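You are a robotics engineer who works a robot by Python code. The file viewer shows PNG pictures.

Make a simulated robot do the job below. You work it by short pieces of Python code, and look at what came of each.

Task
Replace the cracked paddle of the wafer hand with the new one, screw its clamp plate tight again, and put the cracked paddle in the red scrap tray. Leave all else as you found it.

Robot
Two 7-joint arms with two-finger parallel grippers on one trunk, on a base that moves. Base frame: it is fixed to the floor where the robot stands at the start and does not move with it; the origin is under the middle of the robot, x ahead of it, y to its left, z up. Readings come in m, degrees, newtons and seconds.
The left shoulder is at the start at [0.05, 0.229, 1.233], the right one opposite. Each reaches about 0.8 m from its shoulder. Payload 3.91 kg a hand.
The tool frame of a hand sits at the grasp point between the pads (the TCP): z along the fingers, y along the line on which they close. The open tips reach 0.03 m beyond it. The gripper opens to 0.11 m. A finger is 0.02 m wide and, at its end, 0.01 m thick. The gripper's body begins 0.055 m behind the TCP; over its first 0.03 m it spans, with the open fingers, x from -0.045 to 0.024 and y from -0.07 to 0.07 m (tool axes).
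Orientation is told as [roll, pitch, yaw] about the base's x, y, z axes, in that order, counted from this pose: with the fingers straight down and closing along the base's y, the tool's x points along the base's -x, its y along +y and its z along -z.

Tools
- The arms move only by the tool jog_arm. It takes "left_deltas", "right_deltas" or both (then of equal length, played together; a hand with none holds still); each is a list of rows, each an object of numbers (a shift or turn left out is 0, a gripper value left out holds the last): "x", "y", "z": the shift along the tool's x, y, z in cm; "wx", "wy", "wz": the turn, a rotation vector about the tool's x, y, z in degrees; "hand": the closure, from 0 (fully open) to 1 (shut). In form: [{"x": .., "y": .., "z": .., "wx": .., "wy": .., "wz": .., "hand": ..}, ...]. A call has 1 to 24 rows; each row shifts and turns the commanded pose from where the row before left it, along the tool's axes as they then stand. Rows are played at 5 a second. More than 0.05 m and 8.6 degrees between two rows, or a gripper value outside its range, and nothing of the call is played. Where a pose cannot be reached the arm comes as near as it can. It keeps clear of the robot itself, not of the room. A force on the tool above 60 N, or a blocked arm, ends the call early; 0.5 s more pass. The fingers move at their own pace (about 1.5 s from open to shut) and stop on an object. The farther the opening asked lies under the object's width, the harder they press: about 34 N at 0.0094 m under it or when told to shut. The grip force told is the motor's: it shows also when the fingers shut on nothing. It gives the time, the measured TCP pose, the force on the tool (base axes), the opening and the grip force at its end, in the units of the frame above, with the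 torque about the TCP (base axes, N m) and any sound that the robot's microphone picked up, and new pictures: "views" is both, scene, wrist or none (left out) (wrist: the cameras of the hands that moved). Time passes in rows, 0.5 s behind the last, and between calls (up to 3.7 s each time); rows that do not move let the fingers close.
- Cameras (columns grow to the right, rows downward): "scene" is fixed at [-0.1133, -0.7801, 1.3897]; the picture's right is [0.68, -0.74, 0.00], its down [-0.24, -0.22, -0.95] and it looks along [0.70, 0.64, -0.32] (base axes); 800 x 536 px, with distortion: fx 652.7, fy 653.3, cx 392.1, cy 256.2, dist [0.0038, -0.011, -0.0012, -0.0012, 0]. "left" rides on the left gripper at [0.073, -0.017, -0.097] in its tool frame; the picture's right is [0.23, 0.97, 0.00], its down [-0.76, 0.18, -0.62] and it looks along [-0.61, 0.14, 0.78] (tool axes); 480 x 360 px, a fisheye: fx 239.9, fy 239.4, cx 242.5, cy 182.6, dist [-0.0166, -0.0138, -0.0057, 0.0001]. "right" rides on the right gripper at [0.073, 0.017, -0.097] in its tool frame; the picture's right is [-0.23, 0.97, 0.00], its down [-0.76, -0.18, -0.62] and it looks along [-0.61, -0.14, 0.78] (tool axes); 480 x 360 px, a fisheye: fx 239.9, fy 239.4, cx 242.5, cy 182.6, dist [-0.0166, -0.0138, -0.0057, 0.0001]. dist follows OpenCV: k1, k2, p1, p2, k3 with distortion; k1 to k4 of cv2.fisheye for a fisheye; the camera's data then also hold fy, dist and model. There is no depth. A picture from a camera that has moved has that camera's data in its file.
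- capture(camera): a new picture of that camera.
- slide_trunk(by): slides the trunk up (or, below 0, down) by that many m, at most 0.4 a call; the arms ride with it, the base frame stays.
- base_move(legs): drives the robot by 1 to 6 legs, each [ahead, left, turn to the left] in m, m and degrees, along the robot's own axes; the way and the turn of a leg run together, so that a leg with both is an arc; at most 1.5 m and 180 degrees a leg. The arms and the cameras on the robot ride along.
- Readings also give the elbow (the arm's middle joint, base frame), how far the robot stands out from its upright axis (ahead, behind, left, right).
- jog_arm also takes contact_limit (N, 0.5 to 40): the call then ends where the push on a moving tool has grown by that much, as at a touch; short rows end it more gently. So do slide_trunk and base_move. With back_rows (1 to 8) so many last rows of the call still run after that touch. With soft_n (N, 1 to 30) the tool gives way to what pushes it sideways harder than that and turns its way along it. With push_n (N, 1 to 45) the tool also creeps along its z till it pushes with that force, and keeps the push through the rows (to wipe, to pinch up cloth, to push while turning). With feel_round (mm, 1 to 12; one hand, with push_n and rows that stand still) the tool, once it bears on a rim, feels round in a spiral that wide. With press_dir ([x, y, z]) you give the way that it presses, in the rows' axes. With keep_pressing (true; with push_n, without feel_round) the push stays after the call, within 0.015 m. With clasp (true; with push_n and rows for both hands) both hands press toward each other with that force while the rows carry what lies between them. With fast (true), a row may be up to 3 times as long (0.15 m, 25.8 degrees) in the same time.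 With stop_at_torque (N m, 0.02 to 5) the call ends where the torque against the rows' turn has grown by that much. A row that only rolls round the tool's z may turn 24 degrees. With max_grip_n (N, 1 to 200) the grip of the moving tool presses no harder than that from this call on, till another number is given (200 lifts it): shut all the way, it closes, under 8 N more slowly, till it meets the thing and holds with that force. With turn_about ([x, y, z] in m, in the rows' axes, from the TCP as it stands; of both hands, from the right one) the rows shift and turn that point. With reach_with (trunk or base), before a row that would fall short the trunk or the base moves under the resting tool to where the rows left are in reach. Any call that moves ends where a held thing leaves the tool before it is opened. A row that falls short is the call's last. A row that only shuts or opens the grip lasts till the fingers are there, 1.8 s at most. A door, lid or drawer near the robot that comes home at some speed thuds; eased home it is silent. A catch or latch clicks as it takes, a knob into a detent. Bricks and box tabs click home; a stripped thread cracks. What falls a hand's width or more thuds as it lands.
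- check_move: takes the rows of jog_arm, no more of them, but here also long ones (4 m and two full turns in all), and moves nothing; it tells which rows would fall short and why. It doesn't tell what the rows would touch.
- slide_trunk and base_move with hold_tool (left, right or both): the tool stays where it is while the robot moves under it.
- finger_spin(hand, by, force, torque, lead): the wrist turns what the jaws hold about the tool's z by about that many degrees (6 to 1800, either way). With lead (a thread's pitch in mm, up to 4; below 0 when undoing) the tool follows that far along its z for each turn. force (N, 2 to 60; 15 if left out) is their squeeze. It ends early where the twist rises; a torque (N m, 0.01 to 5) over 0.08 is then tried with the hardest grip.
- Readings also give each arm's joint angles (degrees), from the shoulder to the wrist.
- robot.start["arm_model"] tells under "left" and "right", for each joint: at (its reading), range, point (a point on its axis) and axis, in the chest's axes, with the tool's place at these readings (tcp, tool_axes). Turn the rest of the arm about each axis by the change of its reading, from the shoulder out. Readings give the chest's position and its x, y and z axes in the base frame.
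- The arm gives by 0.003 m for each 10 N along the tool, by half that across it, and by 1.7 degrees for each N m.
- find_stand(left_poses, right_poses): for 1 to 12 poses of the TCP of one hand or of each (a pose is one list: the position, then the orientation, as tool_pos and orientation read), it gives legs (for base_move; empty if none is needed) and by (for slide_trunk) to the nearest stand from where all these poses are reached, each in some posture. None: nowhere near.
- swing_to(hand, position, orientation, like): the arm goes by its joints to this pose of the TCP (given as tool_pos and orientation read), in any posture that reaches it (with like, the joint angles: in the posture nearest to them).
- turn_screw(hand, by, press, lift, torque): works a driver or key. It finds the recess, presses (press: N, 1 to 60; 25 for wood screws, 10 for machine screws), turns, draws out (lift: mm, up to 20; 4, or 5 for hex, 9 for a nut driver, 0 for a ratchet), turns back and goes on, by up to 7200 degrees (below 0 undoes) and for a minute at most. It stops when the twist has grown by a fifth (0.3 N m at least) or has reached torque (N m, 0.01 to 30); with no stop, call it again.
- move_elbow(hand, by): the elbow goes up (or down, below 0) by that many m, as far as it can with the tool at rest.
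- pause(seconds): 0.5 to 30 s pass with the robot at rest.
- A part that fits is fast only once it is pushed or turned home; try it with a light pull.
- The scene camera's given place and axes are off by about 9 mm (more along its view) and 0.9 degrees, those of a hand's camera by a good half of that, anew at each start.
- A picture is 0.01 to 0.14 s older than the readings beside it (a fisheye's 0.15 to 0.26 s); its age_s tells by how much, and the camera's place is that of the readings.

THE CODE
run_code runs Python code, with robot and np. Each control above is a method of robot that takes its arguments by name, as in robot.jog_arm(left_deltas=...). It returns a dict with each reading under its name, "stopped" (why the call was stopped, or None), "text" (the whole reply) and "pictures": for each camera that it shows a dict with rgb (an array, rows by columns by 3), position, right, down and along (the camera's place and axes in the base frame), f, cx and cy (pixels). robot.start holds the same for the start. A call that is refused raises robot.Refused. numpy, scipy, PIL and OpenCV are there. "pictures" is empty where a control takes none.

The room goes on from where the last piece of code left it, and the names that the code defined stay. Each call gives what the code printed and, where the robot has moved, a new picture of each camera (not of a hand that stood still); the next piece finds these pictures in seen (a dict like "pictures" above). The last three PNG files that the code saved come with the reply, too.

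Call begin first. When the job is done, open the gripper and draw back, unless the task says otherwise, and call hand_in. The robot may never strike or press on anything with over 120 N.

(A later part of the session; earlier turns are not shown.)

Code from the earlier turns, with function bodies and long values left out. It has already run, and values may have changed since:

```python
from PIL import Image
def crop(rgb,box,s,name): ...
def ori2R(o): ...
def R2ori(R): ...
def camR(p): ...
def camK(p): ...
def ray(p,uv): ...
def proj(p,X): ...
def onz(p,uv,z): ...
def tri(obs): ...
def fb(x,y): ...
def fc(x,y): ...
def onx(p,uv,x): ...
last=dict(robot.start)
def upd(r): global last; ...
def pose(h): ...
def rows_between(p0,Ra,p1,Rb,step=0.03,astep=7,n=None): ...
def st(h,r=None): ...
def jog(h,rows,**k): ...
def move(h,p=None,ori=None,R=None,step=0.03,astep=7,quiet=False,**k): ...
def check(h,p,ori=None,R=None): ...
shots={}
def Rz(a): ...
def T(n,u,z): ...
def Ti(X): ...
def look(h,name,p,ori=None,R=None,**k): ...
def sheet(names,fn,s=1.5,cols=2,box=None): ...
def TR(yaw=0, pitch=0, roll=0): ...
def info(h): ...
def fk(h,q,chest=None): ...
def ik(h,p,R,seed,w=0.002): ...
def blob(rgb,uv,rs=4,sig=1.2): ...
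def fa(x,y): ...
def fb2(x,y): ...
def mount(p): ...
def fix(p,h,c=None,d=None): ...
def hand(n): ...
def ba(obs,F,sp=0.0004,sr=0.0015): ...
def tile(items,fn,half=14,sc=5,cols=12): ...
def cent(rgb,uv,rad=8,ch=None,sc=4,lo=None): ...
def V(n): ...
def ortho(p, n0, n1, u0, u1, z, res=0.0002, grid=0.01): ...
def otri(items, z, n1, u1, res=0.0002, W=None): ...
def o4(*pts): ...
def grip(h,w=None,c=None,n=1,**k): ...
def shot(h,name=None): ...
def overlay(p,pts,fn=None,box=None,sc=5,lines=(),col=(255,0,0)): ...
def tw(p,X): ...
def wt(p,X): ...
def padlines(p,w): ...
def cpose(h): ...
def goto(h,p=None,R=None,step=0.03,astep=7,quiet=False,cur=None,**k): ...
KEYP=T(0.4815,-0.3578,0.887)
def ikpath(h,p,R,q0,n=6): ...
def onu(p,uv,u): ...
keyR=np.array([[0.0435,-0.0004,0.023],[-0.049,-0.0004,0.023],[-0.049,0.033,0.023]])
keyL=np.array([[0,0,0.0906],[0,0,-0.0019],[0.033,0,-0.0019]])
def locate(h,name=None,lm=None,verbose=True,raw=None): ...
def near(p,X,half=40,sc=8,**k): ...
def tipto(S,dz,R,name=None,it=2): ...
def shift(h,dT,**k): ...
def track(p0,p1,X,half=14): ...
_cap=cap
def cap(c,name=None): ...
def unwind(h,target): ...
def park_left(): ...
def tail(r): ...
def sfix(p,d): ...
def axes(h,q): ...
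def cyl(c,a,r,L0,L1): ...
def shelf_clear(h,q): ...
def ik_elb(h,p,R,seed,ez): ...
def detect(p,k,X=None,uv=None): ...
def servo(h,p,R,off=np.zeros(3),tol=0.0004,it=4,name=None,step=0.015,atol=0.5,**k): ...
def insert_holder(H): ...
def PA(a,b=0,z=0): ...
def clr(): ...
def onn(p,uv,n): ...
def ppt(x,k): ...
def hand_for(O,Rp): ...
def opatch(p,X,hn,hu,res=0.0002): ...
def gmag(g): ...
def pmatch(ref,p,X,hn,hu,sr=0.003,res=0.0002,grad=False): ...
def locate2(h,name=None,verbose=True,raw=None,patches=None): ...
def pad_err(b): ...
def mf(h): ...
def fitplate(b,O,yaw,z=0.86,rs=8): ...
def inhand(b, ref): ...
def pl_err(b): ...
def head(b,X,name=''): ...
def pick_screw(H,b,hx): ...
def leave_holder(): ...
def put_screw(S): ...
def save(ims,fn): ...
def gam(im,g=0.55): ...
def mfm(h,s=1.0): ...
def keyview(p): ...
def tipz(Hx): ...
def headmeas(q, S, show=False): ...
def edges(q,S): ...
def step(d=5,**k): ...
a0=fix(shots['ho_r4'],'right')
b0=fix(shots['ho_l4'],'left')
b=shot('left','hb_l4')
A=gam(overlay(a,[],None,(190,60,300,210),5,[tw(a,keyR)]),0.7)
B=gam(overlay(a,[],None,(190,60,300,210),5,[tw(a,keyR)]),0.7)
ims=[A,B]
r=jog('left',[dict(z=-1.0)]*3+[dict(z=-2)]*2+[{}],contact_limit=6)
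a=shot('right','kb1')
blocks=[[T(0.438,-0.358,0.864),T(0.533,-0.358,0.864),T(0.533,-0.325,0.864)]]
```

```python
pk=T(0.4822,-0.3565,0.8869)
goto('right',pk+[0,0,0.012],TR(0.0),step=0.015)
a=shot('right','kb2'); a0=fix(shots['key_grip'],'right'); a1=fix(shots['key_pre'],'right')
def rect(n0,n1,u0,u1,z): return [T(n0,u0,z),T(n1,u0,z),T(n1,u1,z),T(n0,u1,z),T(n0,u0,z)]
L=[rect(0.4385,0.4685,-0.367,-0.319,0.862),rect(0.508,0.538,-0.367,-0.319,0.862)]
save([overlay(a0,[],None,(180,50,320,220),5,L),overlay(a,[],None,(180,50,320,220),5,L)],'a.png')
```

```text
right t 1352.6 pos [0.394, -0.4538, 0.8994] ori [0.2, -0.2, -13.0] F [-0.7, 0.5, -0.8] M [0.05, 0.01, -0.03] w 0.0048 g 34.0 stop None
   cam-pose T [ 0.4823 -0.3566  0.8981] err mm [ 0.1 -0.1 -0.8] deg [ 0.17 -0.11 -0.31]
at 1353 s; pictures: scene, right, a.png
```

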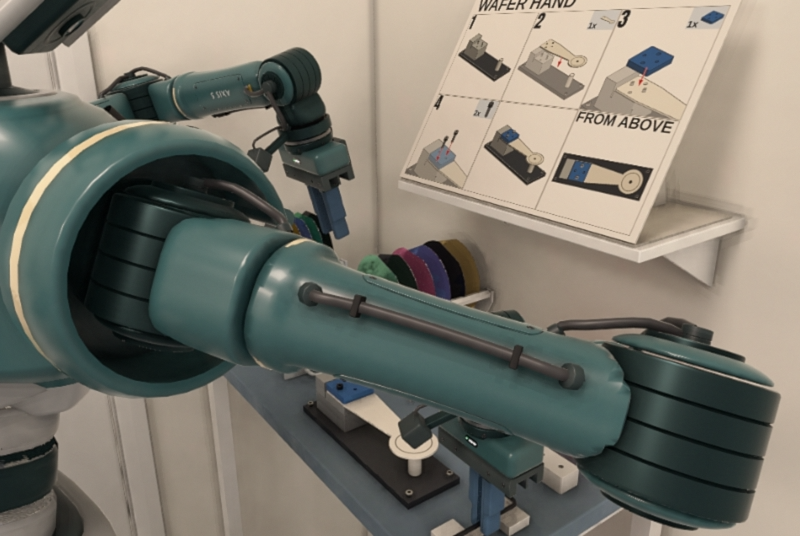

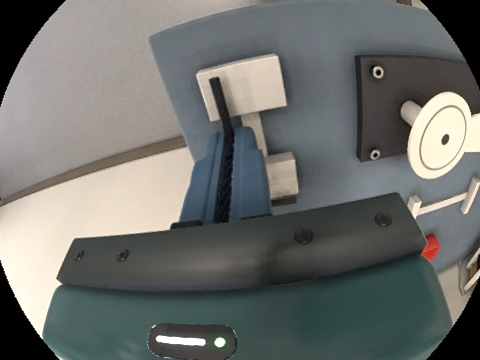

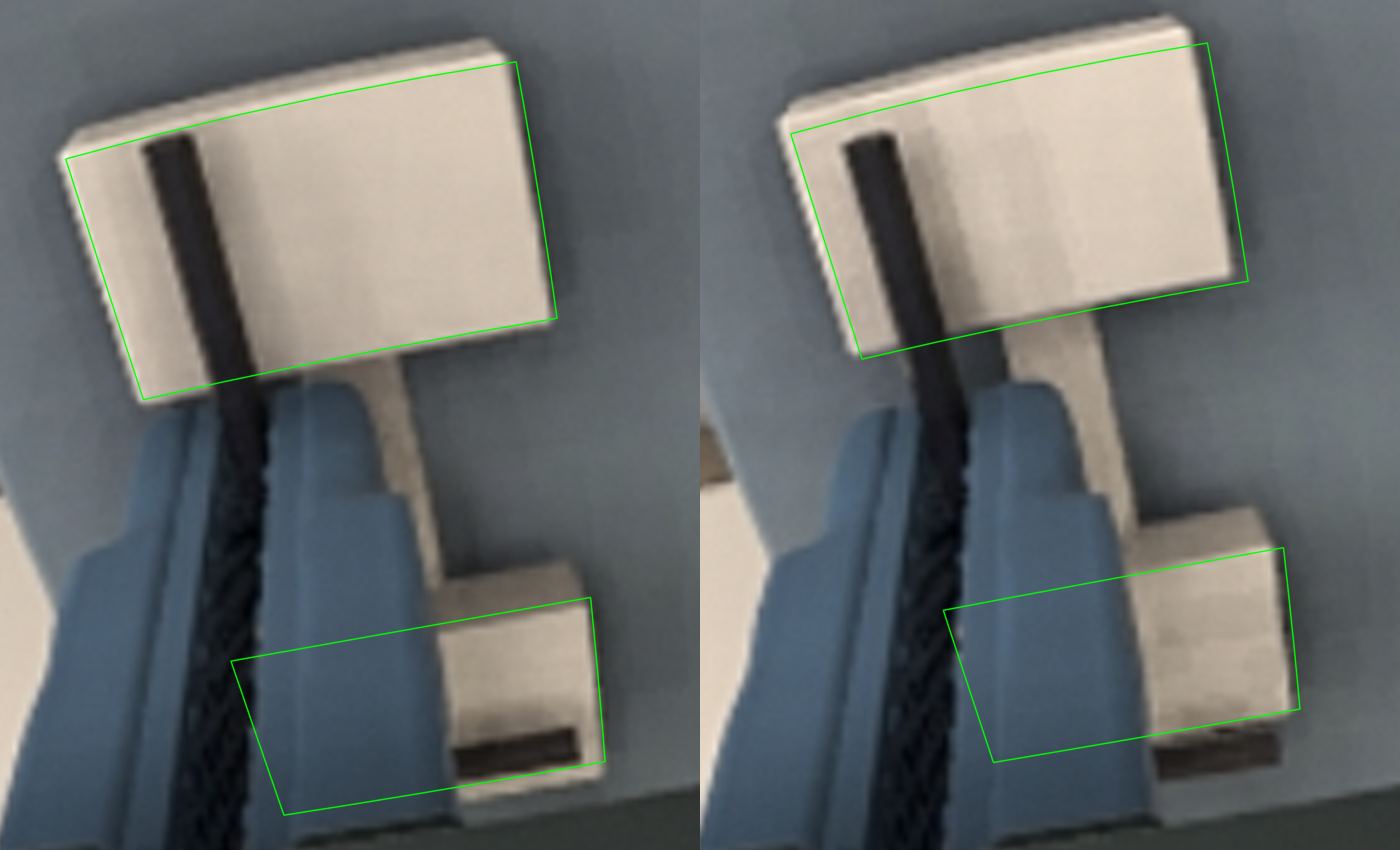

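```python
r=shift('right',(-0.0007,-0.001,-0.004),per=0.2,contact_limit=3); st('right')
if not r['stopped']:
    r=shift('right',(0,0,-0.010),per=0.1,contact_limit=3); st('right')
a=shot('right','kb3'); print(Ti(a['tcp'])); mf('right')
save([overlay(a0,[],None,(180,50,320,220),5),overlay(a,[],None,(180,50,320,220),5)],'a.png')
```

```text
right t 1354.1 pos [0.3925, -0.456, 0.8961] ori [-0.1, 0.2, -13.0] F [1.9, 0.0, -0.8] M [0.0, -0.02, -0.01] w 0.0048 g 33.7 stop None
right t 1356.5 pos [0.3932, -0.4533, 0.8863] ori [-0.2, -0.1, -12.9] F [-0.7, -0.3, 2.8] M [-0.02, -0.11, 0.0] w 0.0048 g 34.5 stop None
[ 0.483  -0.3567  0.8873]
  mean F (n,u,z) [ 0.22 -0.42  2.41] M [-0.06, -0.1, 0.01]
at 1358 s; pictures: scene, right, a.png
```

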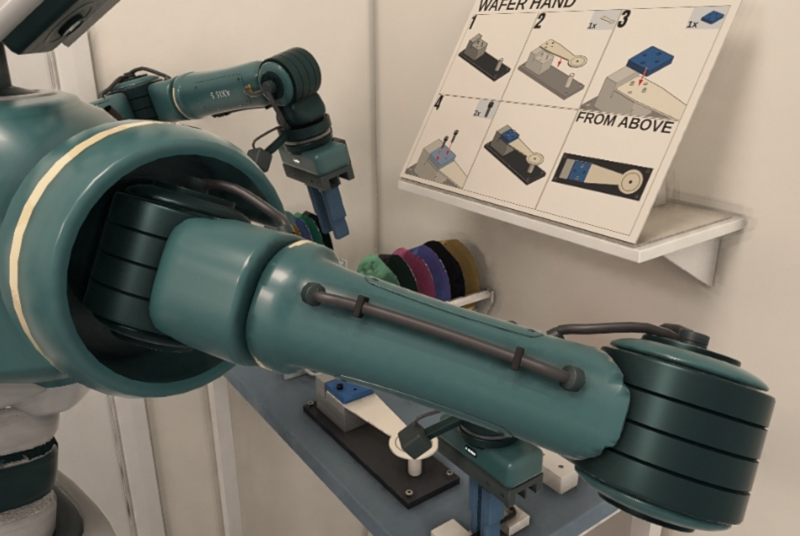

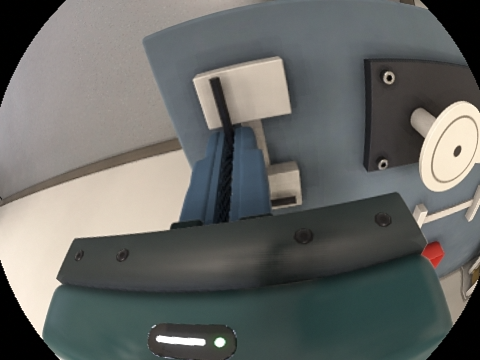

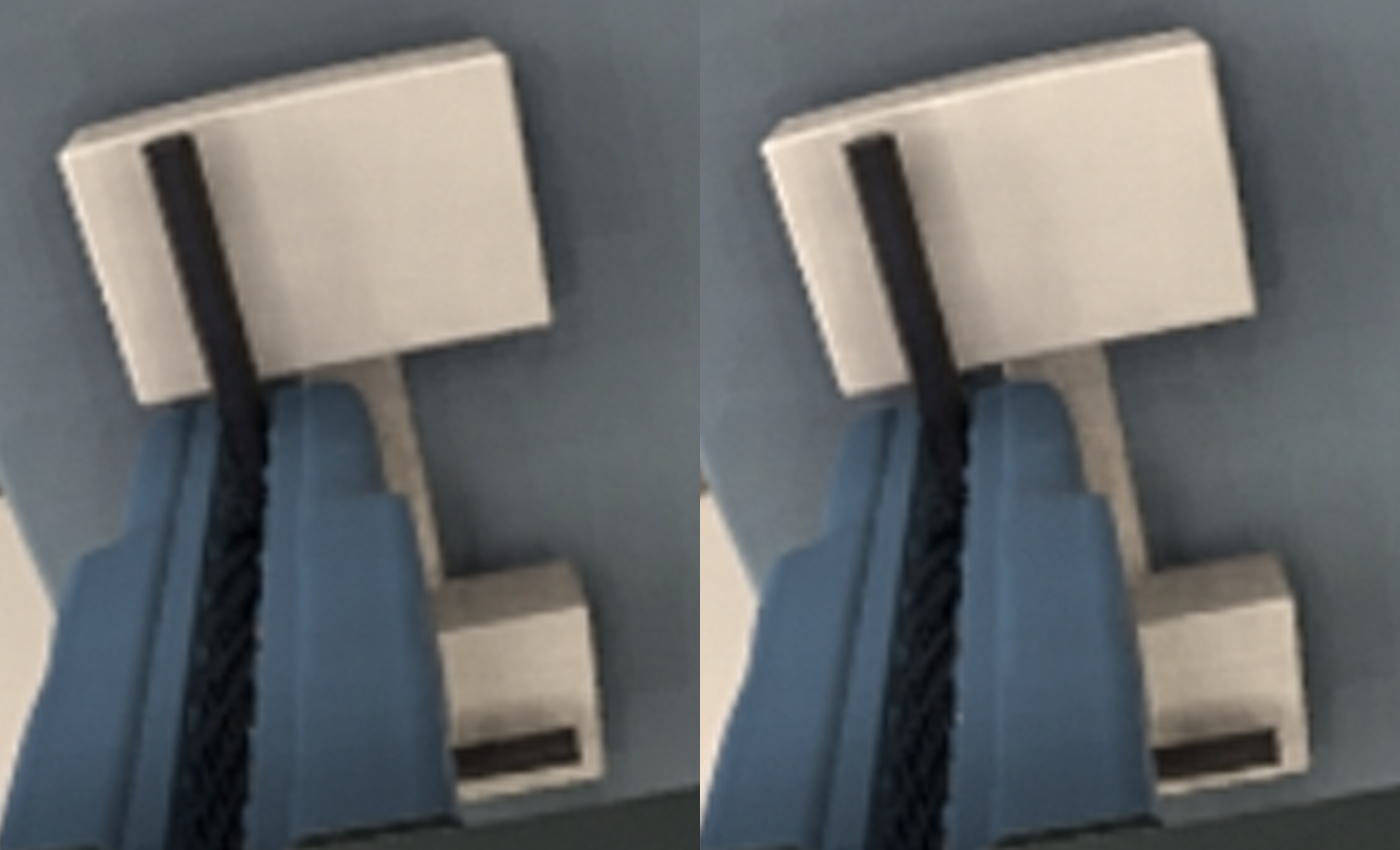

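```python
grip('right',0.012,n=2); grip('right',0.024,n=2)
r=jog('right',[dict(z=-0.5)]*4+[dict(z=-2)]*4+[{}],contact_limit=6); st('right')
grip('right',0.11,n=2)
a=shot('right','kb4')
overlay(a,[],'a.png',(140,20,340,220),5)
```

```text
right t 1359.1 pos [0.393, -0.4541, 0.8862] ori [0.0, 0.1, -13.0] F [-0.5, 0.4, -0.1] M [0.01, 0.02, -0.04] w 0.0115 g 0.0 stop None
right t 1360.1 pos [0.393, -0.4541, 0.8862] ori [0.0, 0.1, -13.0] F [0.3, -0.2, -0.2] M [0.0, -0.02, 0.01] w 0.0236 g 0.1 stop None
right t 1364.6 pos [0.3919, -0.453, 0.9874] ori [0.0, 0.0, -13.0] F [0.2, 0.5, -0.7] M [0.01, 0.0, -0.03] w 0.0236 g 0.1 stop None
right t 1366.3 pos [0.3919, -0.4529, 0.9875] ori [0.0, 0.0, -13.0] F [0.4, 0.2, 0.1] M [-0.03, 0.0, 0.02] w 0.1098 g 0.1 stop None
at 1367 s; pictures: scene, right, a.png
```

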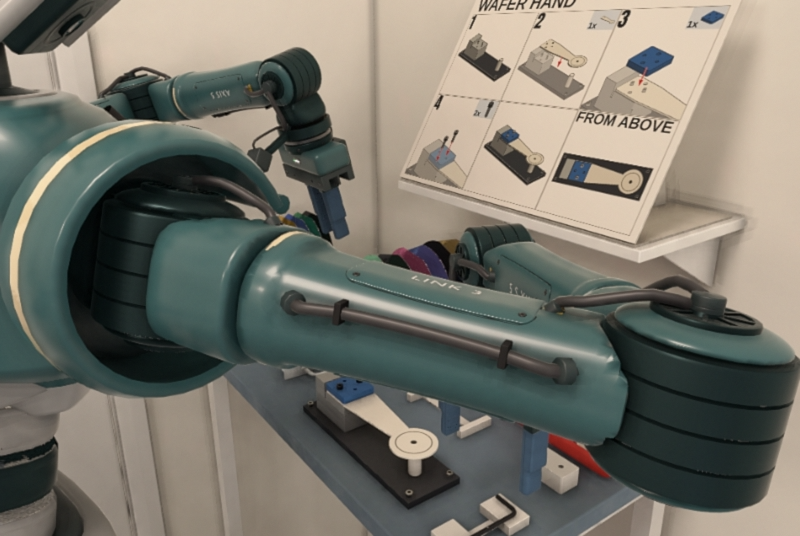

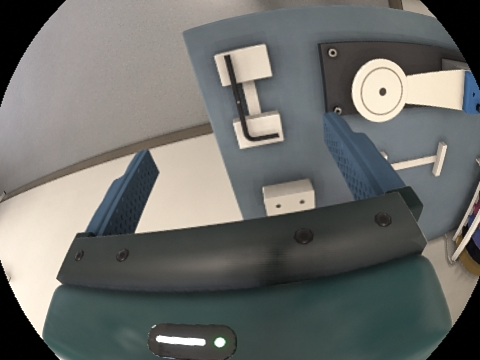

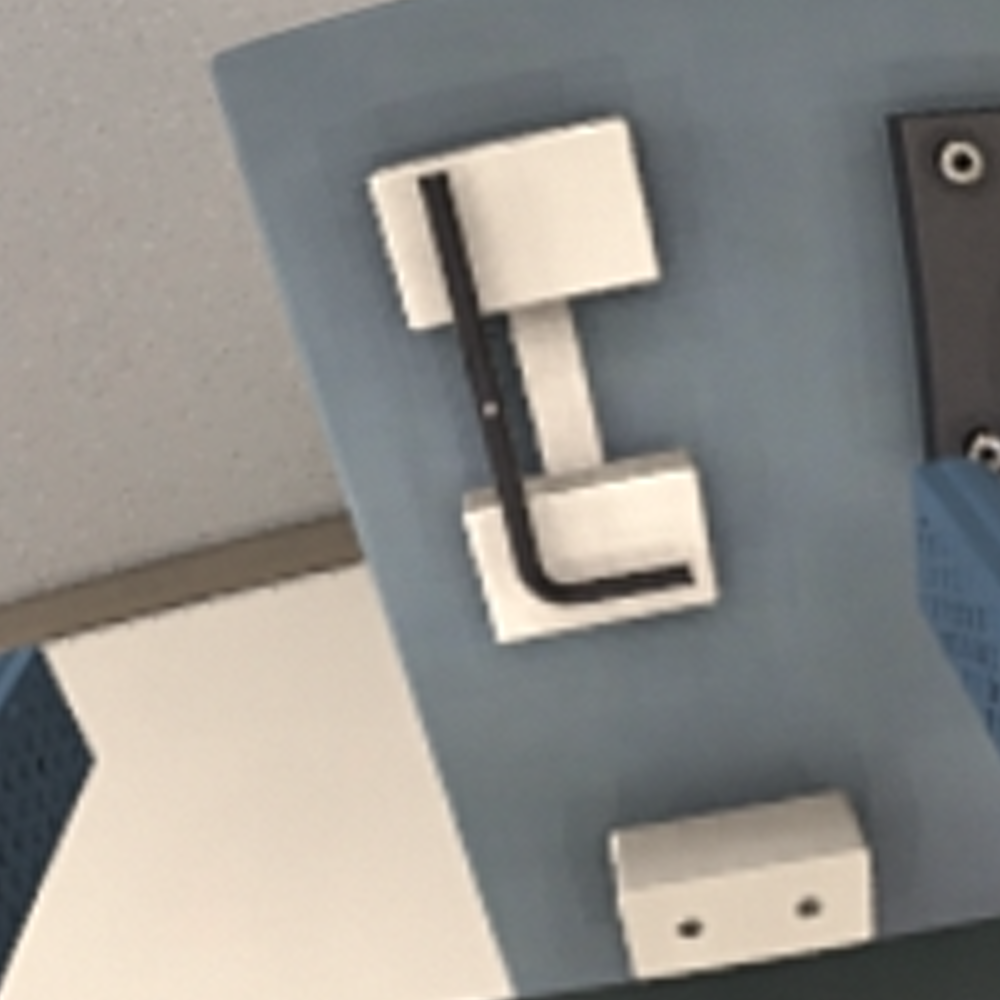

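```python
grip('left',0.11,n=2)
print(check('right',T(0.47,-0.30,1.10),R=TR(15,-15))[:80])
move('right',T(0.47,-0.30,1.10),R=TR(15,-15),step=0.02); info('right'); clr()
print(check('left',T(0.49,-0.04,1.15),R=TR(-5,-15))[:80])
move('left',T(0.49,-0.04,1.15),R=TR(-5,-15),step=0.02); info('left')
a=shot('right','fin_r'); b=shot('left','fin_l')
s_now=cap('scene','fin_s')
crop(b['rgb'],(40,0,480,230),3,'a.png')
s0=robot.start['pictures']['scene']['rgb']
Image.fromarray(np.hstack([s0,s_now['rgb']])).save('b.png')
crop(a['rgb'],(120,0,440,220),4,'c.png')
```

```text
left t 1368.7 pos [0.4882, -0.1203, 1.1404] ori [0.1, -14.9, -13.1] F [0.2, -1.4, 0.6] M [-0.01, -0.01, -0.05] w 0.11 g 0.0 stop None
every row is in reach
right t 1370.6 pos [0.3947, -0.397, 1.0975] ori [0.0, -14.8, 2.2] F [0.2, -0.2, 0.3] M [-0.02, 0.02, 0.02] w 0.1098 g 0.1 stop None
   q [85.0, 68.6, -74.2, 140.5, -96.5, 93.2, -111.4] elbow(T) [ 0.3801 -0.6068  1.2367] chest z 1.241
   shelf clearance mm 183.4 FT z 1.0679
every row is in reach
left t 1371.5 pos [0.4676, -0.1466, 1.1488] ori [0.1, -15.1, -17.5] F [-0.3, 0.1, -0.5] M [0.03, 0.01, 0.0] w 0.11 g 0.1 stop None
   q [98.2, 22.0, -79.9, 109.6, -92.6, 94.8, -110.0] elbow(T) [0.3505 0.2446 1.2797] chest z 1.2325
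at 1372 s; pictures: scene, right, left, a.png, b.png, c.png
```

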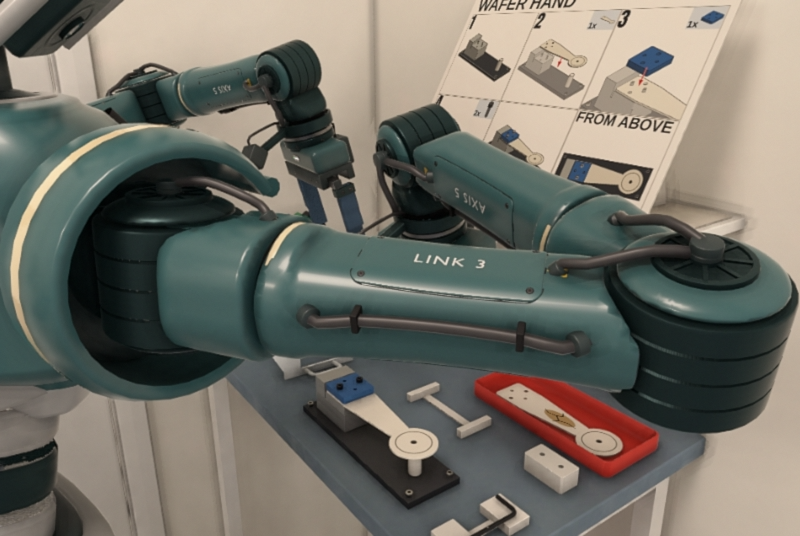

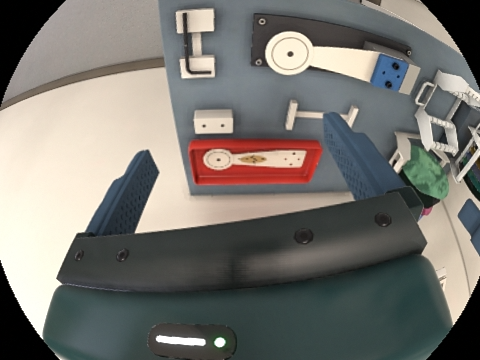

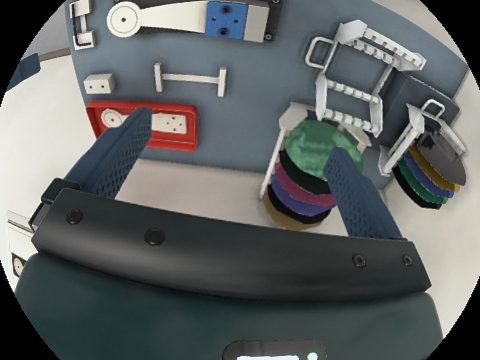

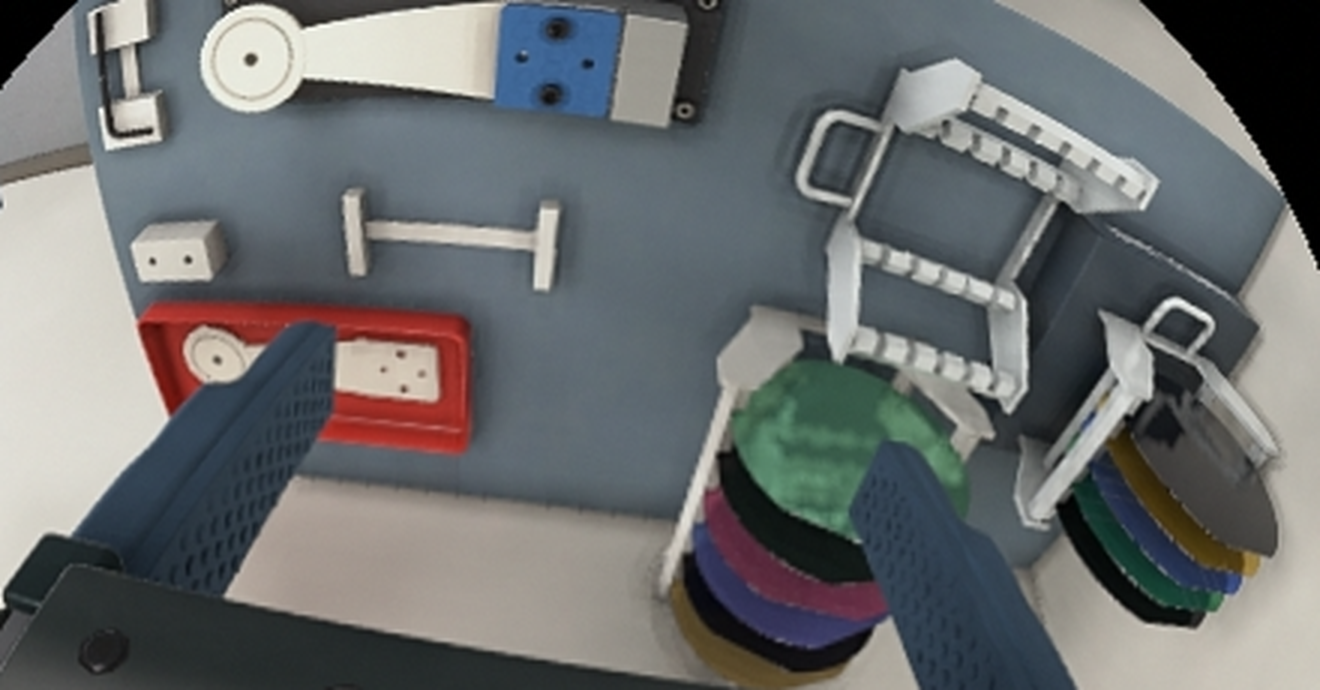

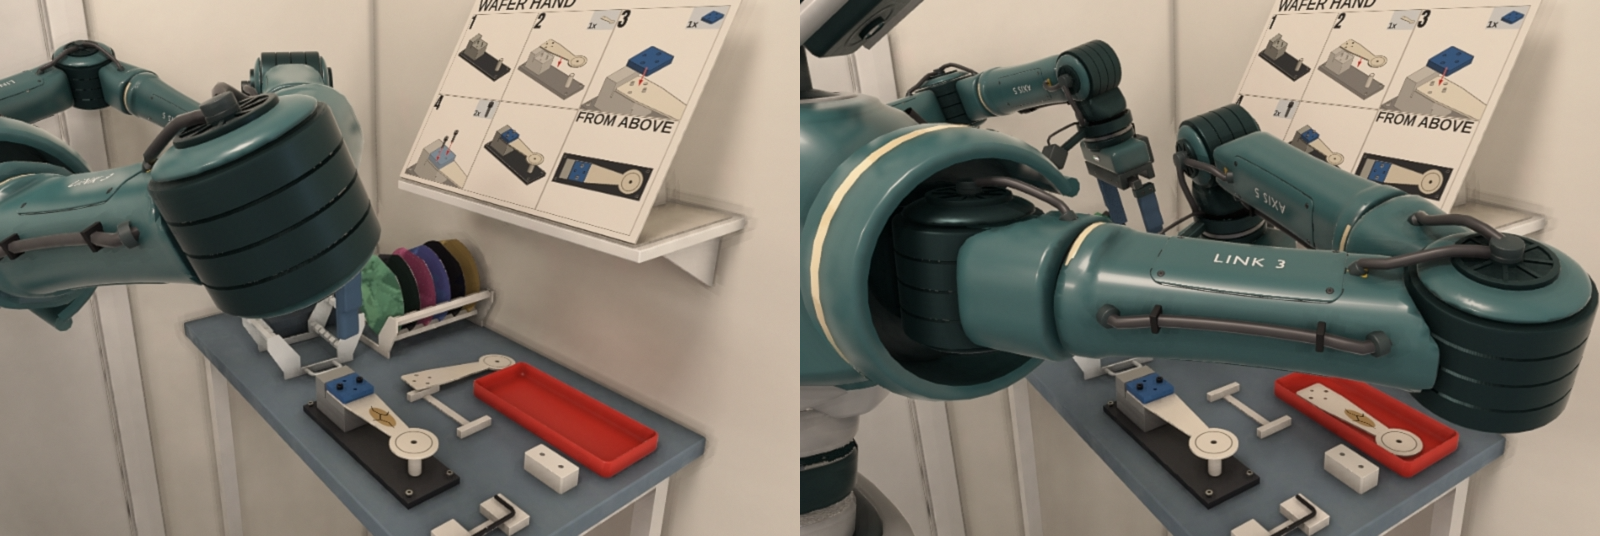

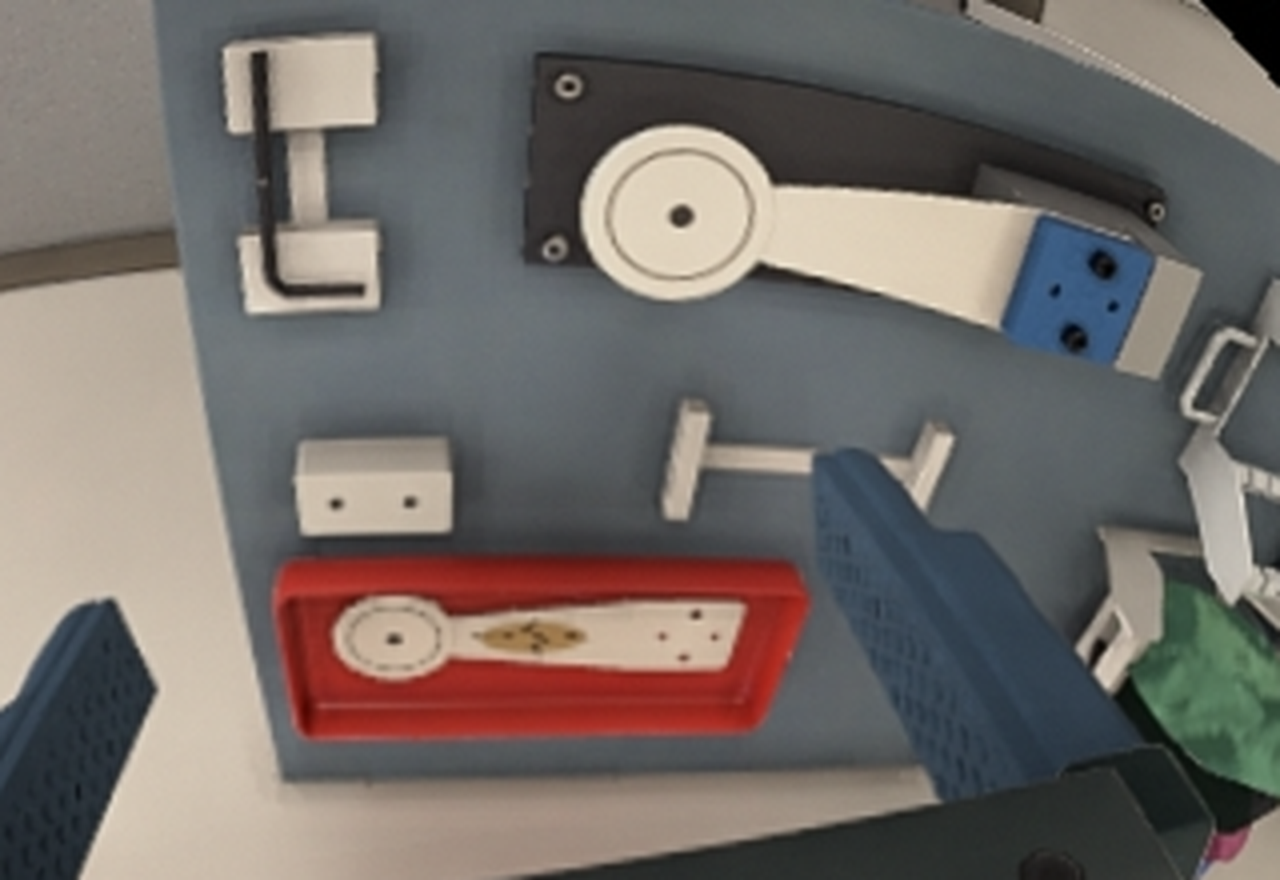

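```python
N=[]
for i in range(4):
    upd(robot.pause(seconds=0.5)); N.append(_cap('scene')['rgb'].astype(float))
sn=np.mean(N,0); box=(310,362,390,422)
def cr(im): return np.array(Image.fromarray(np.clip(im,0,255).astype(np.uint8)).crop(box).resize((640,480),Image.BICUBIC))
g=s0[365:410,315:385].mean()/sn[365:410,315:385].mean()
save([gam(cr(s0),0.7),gam(cr(sn*g),0.7),cr(128+2*(sn*g-s0))],'a.png')
st('left');st('right')
```

```text
left t 1374.1 pos [0.4676, -0.1464, 1.1486] ori [0.0, -15.1, -17.5] F [-0.3, 0.2, 0.9] M [0.04, -0.01, 0.02] w 0.11 g 0.1 stop None
right t 1374.1 pos [0.3948, -0.3969, 1.0975] ori [0.1, -14.8, 2.1] F [-0.4, 0.6, -0.1] M [0.0, 0.02, -0.03] w 0.1098 g 0.2 stop None
at 1374 s; pictures: scene, a.png
```

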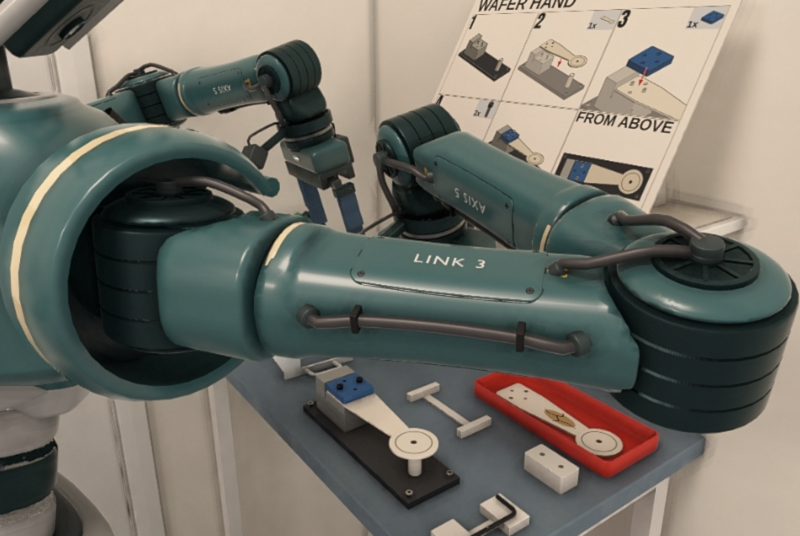

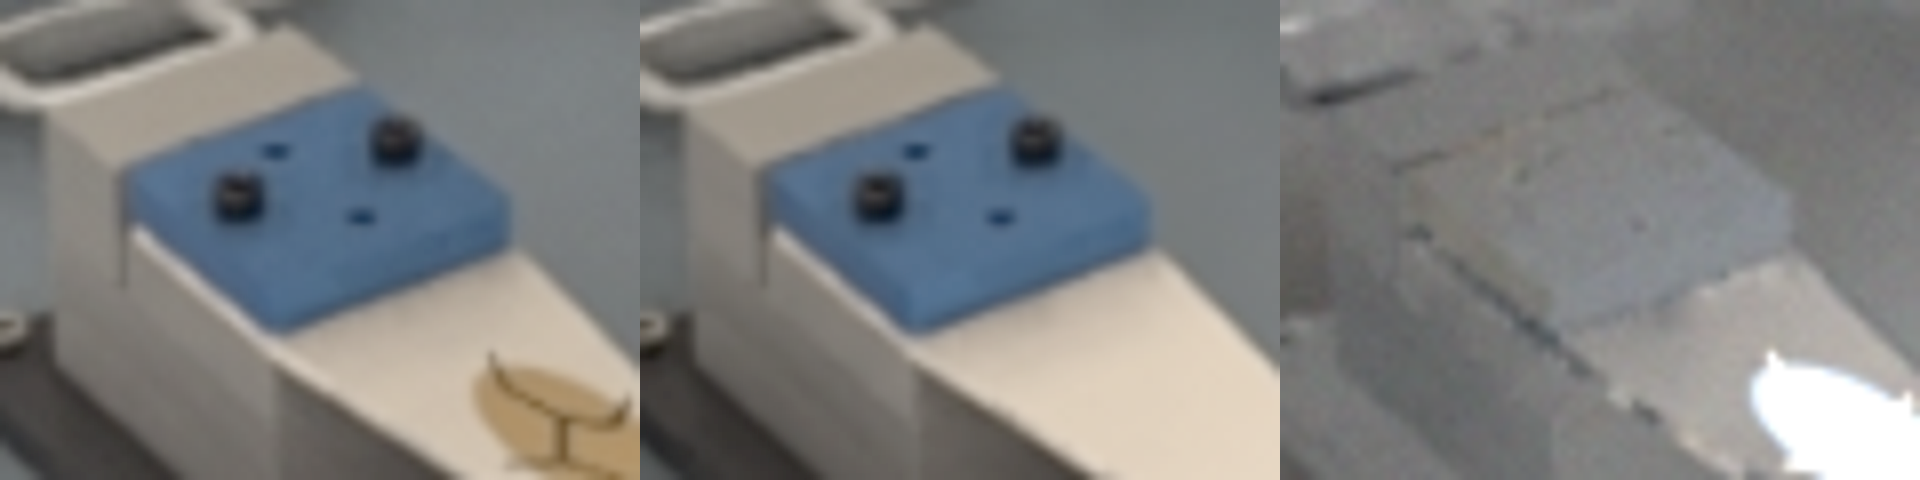

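Request:
hand_in()

```text
Handed in.
```

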